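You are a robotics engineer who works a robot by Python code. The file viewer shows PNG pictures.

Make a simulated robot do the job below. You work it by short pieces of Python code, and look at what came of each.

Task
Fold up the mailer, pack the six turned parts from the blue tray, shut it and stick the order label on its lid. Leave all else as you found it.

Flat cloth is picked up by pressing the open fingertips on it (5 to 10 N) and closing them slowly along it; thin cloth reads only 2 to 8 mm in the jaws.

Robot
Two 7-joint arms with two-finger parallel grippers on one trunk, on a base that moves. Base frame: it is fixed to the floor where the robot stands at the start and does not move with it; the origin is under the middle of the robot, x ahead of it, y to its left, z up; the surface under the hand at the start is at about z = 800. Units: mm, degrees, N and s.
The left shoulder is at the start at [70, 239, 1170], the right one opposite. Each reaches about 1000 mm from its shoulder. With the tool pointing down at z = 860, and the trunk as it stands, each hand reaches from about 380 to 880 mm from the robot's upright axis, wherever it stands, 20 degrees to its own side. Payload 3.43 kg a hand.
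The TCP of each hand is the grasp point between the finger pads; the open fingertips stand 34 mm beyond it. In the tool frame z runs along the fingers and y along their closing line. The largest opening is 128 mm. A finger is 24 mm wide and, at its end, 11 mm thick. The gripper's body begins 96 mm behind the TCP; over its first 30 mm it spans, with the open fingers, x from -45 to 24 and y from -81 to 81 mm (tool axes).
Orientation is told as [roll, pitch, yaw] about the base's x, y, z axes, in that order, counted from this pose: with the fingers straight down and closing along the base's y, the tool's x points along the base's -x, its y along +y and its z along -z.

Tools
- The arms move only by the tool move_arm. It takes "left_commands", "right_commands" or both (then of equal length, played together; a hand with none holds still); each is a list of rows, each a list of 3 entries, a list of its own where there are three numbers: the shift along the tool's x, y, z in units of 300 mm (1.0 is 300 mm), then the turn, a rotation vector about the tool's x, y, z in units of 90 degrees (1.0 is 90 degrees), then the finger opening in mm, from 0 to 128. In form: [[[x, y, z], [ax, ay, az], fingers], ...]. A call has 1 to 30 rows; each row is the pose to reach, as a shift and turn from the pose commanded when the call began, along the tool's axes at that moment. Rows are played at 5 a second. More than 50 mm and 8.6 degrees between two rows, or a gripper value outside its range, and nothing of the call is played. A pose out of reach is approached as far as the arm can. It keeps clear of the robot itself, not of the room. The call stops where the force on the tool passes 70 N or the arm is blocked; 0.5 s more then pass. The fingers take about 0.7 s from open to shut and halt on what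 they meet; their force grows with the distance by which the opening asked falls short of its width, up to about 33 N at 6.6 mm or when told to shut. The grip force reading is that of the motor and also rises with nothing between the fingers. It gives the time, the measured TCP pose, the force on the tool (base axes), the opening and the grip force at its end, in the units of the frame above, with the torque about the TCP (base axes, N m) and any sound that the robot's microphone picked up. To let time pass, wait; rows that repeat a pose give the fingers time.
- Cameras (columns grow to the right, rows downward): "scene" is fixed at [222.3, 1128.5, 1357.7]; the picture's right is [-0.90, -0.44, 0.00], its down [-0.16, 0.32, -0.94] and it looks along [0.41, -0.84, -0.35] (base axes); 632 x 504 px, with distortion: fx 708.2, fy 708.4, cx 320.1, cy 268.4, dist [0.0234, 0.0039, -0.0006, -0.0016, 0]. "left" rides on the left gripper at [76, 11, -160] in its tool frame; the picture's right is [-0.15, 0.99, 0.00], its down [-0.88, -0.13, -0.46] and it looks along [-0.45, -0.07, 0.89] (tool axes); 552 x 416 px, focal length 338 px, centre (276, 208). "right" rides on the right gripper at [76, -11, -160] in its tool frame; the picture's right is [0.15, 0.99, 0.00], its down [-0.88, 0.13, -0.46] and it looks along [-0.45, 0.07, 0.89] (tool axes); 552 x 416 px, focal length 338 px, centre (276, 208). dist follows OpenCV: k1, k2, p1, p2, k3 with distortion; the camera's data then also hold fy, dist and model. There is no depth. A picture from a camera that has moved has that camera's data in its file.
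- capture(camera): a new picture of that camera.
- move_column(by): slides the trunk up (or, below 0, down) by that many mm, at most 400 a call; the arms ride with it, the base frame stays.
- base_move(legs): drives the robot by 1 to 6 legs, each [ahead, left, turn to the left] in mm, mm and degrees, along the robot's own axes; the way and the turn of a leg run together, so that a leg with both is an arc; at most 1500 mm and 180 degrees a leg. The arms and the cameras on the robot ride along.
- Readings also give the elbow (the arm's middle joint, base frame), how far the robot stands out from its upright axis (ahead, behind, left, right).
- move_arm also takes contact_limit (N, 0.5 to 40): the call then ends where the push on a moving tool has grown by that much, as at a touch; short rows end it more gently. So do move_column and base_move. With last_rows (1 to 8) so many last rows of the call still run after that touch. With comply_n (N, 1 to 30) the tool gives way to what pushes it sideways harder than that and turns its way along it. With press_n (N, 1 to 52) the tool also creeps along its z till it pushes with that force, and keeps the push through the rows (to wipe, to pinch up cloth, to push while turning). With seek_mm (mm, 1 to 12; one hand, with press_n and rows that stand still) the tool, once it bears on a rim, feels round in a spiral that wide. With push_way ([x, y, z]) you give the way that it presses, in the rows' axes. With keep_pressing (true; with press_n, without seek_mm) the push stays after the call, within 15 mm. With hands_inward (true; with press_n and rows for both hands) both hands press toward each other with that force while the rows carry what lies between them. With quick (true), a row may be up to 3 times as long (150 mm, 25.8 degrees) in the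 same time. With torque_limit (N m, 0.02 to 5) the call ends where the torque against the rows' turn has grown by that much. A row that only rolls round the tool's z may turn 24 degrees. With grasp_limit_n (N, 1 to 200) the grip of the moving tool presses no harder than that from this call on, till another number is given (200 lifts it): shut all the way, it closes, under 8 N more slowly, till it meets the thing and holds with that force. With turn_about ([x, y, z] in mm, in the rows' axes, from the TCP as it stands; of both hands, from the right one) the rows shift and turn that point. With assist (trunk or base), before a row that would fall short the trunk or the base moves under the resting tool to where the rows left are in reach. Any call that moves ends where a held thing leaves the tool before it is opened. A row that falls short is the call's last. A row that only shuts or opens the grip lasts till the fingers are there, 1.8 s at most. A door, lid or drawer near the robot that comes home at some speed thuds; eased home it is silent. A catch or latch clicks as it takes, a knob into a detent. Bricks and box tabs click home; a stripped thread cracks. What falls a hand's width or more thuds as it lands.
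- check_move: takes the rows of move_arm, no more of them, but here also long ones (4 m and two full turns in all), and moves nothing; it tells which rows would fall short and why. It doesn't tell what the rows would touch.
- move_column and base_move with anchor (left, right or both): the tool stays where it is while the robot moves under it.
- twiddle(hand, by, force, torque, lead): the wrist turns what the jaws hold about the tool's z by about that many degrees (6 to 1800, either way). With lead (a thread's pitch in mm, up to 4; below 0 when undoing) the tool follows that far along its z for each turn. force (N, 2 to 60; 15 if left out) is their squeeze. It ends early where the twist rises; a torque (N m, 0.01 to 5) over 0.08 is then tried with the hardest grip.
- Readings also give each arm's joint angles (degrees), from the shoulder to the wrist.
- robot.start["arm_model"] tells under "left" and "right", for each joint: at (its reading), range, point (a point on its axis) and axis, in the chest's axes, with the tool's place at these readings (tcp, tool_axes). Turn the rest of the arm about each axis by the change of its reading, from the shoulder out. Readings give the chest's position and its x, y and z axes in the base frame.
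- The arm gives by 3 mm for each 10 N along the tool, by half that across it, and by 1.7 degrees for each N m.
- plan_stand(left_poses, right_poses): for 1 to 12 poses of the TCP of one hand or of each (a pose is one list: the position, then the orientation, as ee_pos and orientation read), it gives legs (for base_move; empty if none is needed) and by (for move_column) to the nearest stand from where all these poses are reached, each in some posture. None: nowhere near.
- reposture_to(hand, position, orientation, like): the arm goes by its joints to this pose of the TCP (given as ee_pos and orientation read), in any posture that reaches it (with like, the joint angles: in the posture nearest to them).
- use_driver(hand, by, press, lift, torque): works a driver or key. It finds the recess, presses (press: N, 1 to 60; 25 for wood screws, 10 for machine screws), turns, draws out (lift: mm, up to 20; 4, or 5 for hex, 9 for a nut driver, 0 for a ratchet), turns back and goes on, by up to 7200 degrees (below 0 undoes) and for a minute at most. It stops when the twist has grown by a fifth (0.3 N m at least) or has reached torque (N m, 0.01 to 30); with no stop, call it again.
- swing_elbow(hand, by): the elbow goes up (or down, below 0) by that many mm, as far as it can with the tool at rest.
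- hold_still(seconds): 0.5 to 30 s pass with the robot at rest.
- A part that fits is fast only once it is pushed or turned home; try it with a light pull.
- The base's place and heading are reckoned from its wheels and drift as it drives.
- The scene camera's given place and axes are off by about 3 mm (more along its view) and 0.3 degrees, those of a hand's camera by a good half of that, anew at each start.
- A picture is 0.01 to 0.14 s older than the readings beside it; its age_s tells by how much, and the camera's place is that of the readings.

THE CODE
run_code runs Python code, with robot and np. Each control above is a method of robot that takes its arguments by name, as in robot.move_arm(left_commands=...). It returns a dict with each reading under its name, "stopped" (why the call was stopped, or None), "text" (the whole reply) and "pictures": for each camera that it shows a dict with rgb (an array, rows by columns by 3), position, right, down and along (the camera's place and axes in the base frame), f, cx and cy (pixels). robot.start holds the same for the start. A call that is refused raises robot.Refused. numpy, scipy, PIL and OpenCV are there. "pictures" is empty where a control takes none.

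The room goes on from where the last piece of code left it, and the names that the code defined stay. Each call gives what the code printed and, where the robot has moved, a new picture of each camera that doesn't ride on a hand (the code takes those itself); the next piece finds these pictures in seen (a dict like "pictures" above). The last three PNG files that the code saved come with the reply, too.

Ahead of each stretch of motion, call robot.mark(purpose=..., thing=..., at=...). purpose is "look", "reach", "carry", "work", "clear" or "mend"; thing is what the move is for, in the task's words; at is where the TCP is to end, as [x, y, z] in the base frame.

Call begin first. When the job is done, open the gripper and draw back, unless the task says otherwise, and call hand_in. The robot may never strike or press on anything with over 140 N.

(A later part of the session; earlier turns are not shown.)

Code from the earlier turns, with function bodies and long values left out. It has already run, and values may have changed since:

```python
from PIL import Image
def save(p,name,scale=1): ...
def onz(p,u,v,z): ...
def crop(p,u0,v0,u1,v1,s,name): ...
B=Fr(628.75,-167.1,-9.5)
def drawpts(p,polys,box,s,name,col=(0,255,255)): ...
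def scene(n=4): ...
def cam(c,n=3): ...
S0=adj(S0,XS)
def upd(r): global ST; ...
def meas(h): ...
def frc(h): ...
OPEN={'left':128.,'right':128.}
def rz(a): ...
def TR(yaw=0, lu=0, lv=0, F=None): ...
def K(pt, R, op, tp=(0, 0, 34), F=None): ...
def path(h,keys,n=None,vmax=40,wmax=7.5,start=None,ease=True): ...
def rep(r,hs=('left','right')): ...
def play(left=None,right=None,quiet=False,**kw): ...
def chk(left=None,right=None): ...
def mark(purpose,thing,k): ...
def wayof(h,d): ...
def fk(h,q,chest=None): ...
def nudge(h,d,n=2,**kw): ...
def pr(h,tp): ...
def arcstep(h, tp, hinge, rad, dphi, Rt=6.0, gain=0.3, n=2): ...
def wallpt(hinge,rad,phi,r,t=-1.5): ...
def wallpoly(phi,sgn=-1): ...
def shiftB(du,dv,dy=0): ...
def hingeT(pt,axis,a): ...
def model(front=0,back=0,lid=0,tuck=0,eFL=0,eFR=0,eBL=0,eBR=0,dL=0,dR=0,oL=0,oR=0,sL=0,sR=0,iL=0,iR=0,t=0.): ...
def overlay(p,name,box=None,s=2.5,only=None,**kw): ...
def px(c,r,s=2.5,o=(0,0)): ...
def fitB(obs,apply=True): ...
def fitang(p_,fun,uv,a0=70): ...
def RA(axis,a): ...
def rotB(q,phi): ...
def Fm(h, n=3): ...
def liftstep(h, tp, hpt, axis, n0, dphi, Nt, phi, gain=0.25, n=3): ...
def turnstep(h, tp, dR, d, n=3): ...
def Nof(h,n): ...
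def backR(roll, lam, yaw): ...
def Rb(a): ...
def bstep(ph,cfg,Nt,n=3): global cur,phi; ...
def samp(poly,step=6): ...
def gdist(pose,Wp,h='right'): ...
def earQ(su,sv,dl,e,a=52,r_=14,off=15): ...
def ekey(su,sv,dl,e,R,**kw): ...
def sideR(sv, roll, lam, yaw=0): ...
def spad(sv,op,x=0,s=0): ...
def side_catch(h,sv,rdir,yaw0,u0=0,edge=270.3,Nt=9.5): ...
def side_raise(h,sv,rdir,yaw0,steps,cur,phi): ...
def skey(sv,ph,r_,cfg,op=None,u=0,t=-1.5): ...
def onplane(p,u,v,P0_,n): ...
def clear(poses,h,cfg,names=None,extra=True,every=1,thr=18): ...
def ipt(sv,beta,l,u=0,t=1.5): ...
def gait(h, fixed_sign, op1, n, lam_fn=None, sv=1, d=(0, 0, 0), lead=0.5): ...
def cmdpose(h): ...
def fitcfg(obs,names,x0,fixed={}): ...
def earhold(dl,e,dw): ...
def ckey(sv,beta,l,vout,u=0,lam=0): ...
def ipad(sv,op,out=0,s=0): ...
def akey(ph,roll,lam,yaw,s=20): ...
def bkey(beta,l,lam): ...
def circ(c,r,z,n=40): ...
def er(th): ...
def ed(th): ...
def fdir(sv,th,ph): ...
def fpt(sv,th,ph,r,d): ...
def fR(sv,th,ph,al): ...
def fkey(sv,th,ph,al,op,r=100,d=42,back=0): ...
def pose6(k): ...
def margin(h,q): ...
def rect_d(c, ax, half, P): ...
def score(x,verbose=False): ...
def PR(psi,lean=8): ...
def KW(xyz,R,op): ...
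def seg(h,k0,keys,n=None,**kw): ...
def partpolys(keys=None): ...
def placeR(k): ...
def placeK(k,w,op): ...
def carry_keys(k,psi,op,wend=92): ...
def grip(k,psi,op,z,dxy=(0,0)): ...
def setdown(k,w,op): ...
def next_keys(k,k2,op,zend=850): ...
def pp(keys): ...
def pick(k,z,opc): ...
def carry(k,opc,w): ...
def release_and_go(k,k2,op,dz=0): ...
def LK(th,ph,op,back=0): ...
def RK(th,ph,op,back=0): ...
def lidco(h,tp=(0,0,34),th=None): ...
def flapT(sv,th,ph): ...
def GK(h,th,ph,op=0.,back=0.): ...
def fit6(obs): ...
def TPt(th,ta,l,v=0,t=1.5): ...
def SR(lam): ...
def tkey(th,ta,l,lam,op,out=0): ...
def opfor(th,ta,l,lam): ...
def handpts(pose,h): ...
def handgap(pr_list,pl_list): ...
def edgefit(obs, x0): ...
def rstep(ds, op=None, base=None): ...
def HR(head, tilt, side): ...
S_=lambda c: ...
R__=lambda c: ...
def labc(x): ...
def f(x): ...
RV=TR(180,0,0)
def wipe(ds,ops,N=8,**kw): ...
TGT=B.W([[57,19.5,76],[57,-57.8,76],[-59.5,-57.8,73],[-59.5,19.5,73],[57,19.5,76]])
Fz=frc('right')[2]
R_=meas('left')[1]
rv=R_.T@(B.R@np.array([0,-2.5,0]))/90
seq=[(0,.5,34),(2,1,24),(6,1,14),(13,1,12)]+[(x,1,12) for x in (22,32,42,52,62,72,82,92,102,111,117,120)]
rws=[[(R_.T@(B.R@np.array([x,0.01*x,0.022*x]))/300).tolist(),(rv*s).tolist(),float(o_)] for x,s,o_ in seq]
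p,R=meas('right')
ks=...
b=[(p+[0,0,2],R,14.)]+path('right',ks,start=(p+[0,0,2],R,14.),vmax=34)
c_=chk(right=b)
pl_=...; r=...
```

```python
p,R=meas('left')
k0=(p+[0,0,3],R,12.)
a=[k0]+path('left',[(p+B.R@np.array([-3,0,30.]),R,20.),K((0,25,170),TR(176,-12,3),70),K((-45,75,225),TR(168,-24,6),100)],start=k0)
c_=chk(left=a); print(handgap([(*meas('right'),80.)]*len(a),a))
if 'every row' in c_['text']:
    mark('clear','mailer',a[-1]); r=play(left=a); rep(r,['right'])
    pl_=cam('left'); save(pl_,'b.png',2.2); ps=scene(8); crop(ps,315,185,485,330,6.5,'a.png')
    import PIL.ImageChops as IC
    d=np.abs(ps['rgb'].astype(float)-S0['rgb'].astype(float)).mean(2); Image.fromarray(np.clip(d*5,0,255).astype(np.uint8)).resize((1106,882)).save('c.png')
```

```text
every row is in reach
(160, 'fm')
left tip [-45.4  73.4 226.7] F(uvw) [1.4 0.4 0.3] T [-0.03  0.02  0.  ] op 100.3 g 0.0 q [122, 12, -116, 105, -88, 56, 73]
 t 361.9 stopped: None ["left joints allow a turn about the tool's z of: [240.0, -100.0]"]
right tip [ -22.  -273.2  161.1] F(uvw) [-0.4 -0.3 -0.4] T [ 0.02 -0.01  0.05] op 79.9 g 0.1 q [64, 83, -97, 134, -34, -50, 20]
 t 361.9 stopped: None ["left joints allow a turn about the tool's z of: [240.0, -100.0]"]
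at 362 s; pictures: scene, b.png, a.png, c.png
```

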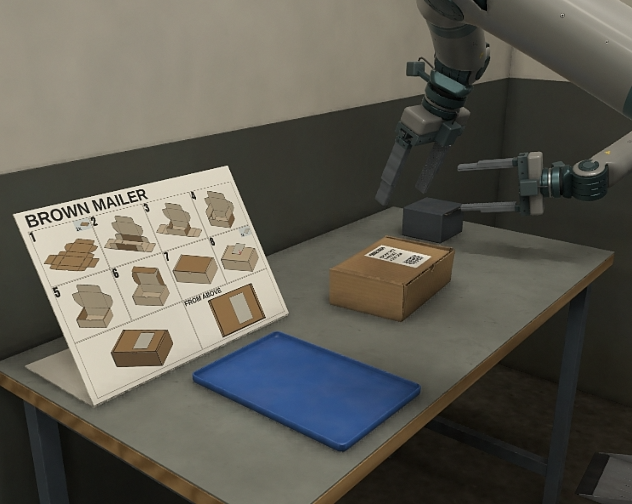

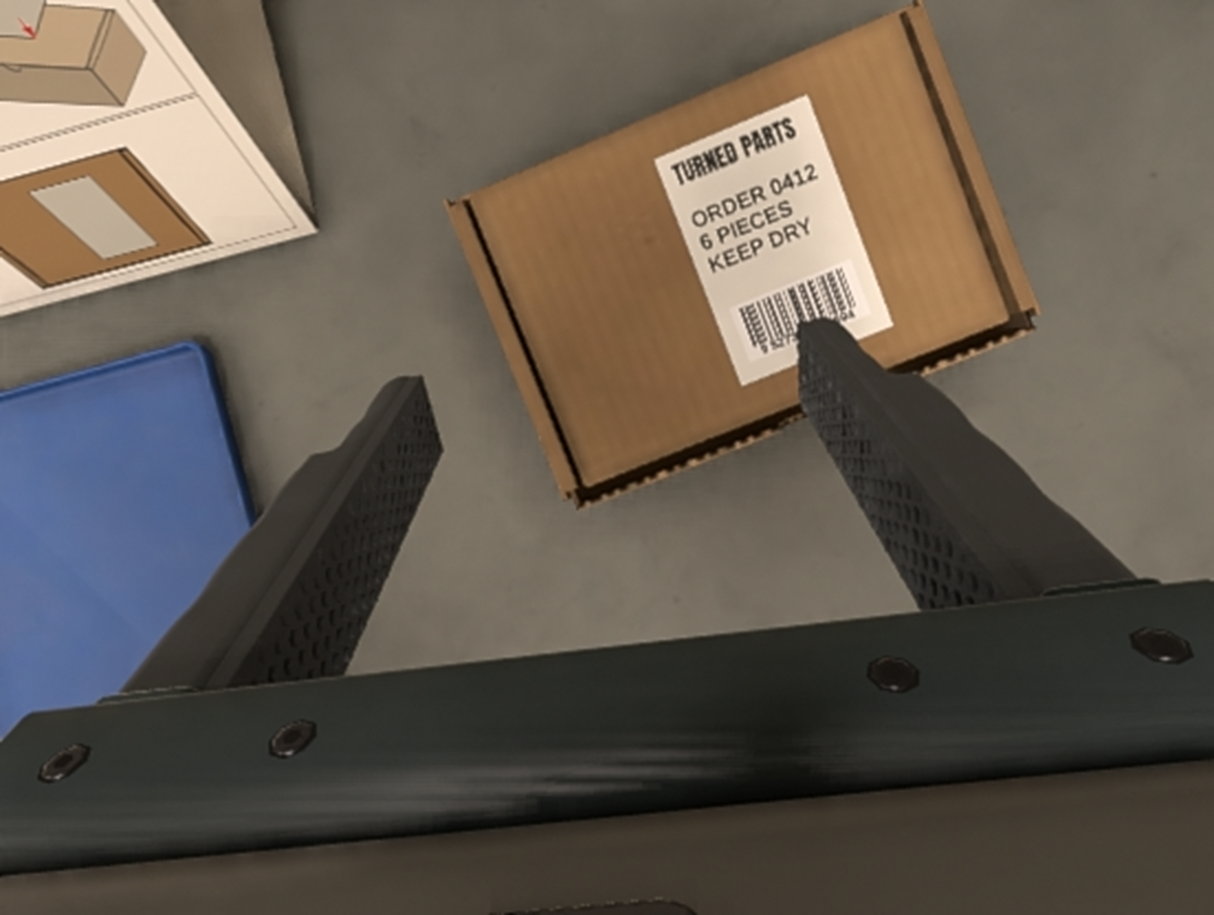

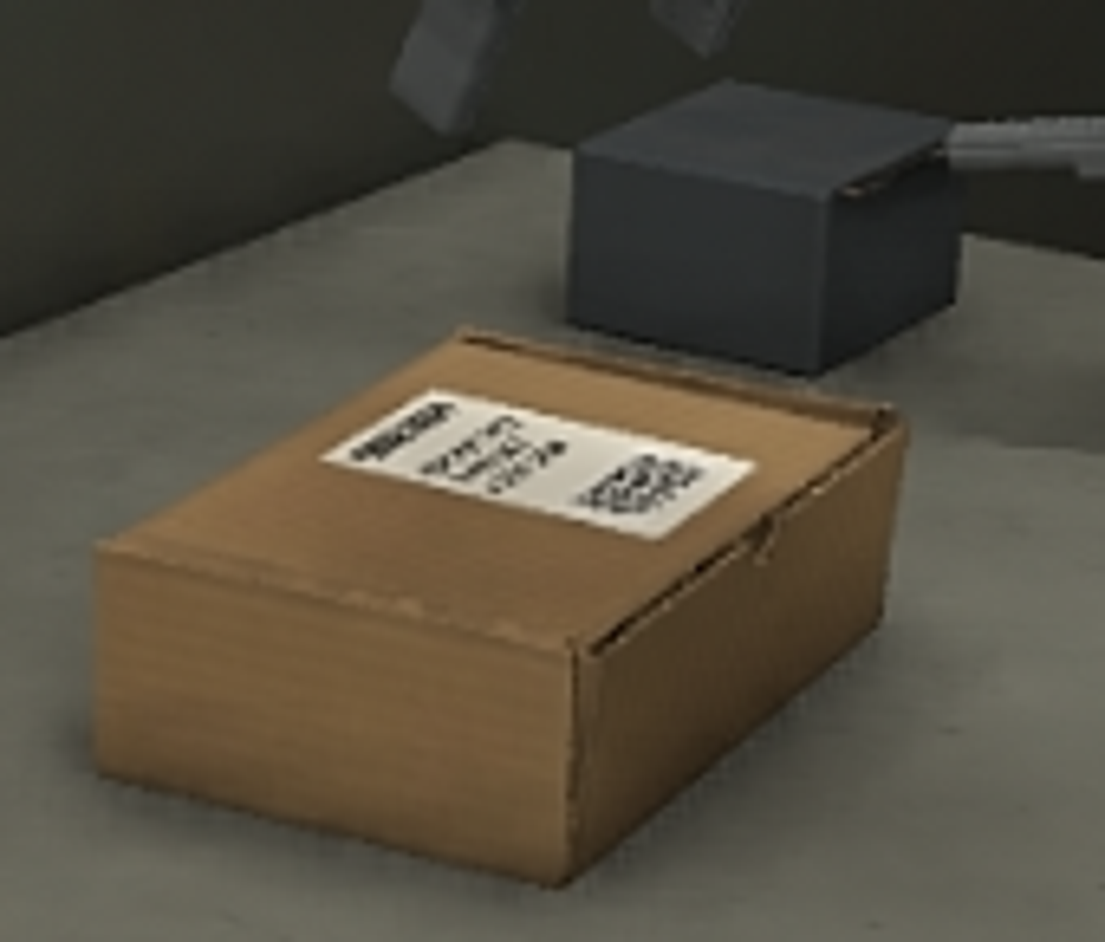

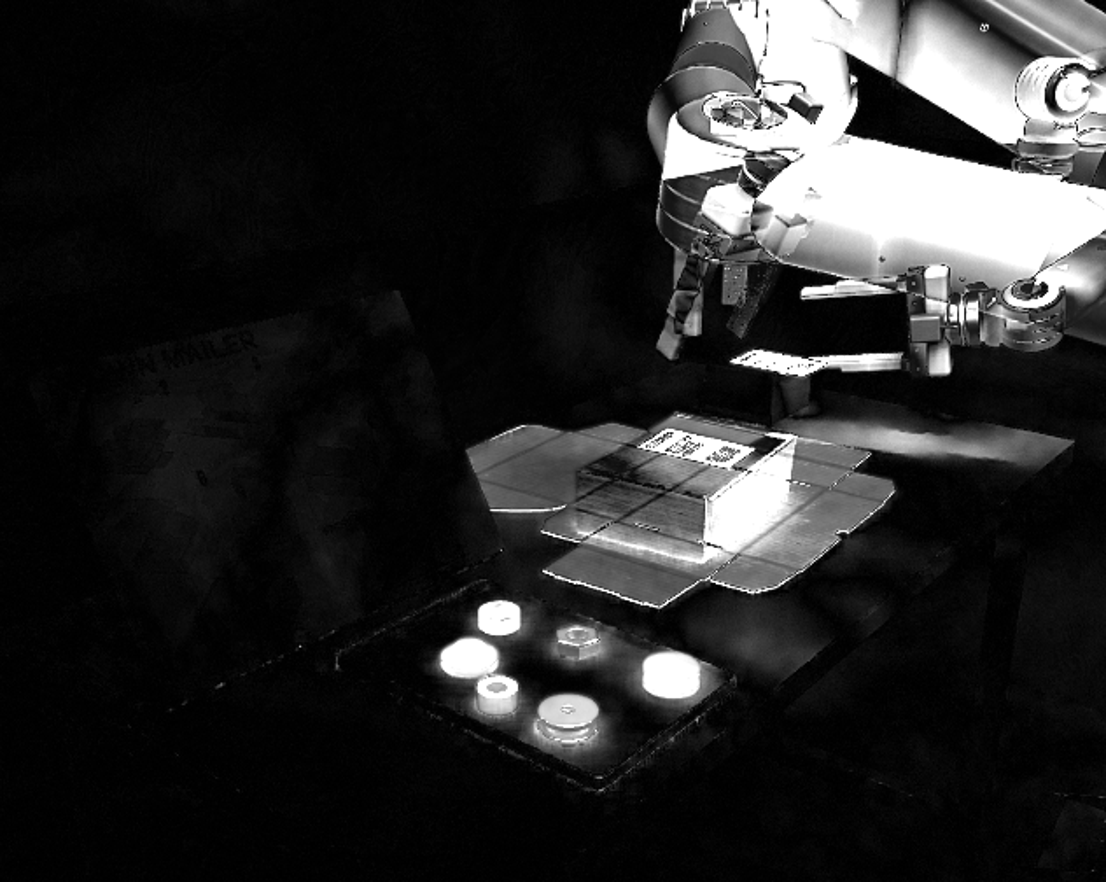

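```python
p0=scene(6); l0=cam('left',4)
r=robot.hold_still(seconds=8); upd(r); print([l for l in r['text'].split('\n') if 'heard' in l])
p1=scene(6); l1=cam('left',4)
print('scene diff',np.abs(p1['rgb'].astype(float)-p0['rgb'])[230:325,325:460].mean(2).max().round(1),'hand diff',np.abs(l1['rgb'].astype(float)-l0['rgb'])[0:235,200:480].mean(2).max().round(1))
for nm,c,z in [('label far L',(655,160),876),('label far R',(808,96),876),('label near R',(893,325),873.5),('label near L',(742,386),873.5),('box back L',(446,201),875),('box back R',(921,-1),875),('box front R',(1040,311),875),('box front L',(564,495),875)]:
    print(nm,B.L(onz(l1,*px(*c,2.2),z)).round(0))
crop(p1,315,205,475,330,7,'a.png')
```

```text
[]
scene diff 10.4 hand diff 40.8
label far L [55. 20. 76.]
label far R [ 56. -56.  76.]
label near R [-57. -57.  74.]
label near L [-59.  19.  74.]
box back L [ 75. 119.  75.]
box back R [  78. -119.   75.]
box front R [ -76. -122.   75.]
box front L [-77. 117.  75.]
at 370 s; pictures: scene, a.png
```

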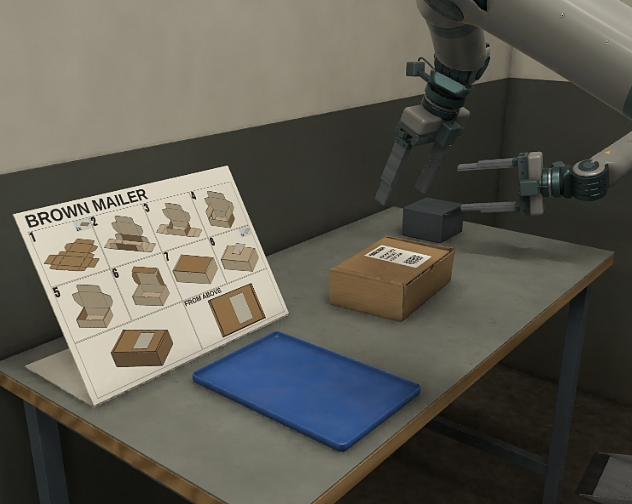

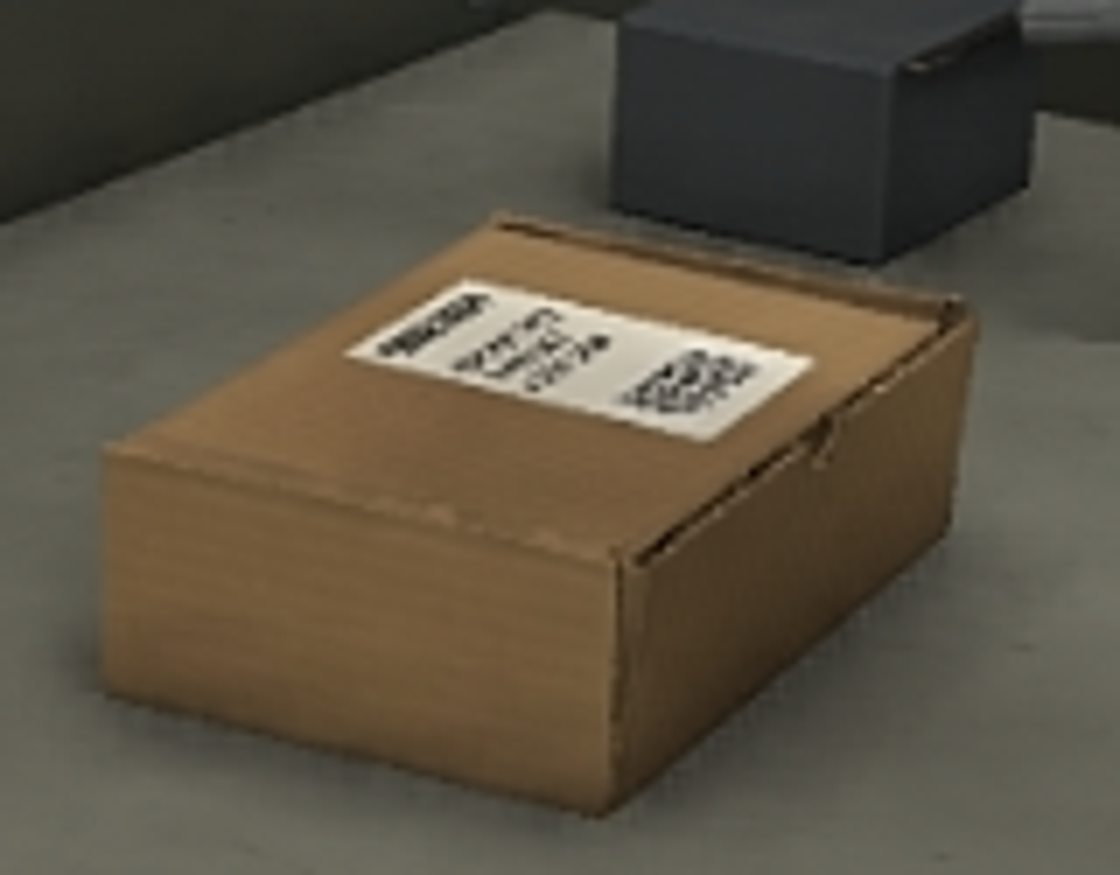

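Request:
hand_in()

```text
Handed in.
```

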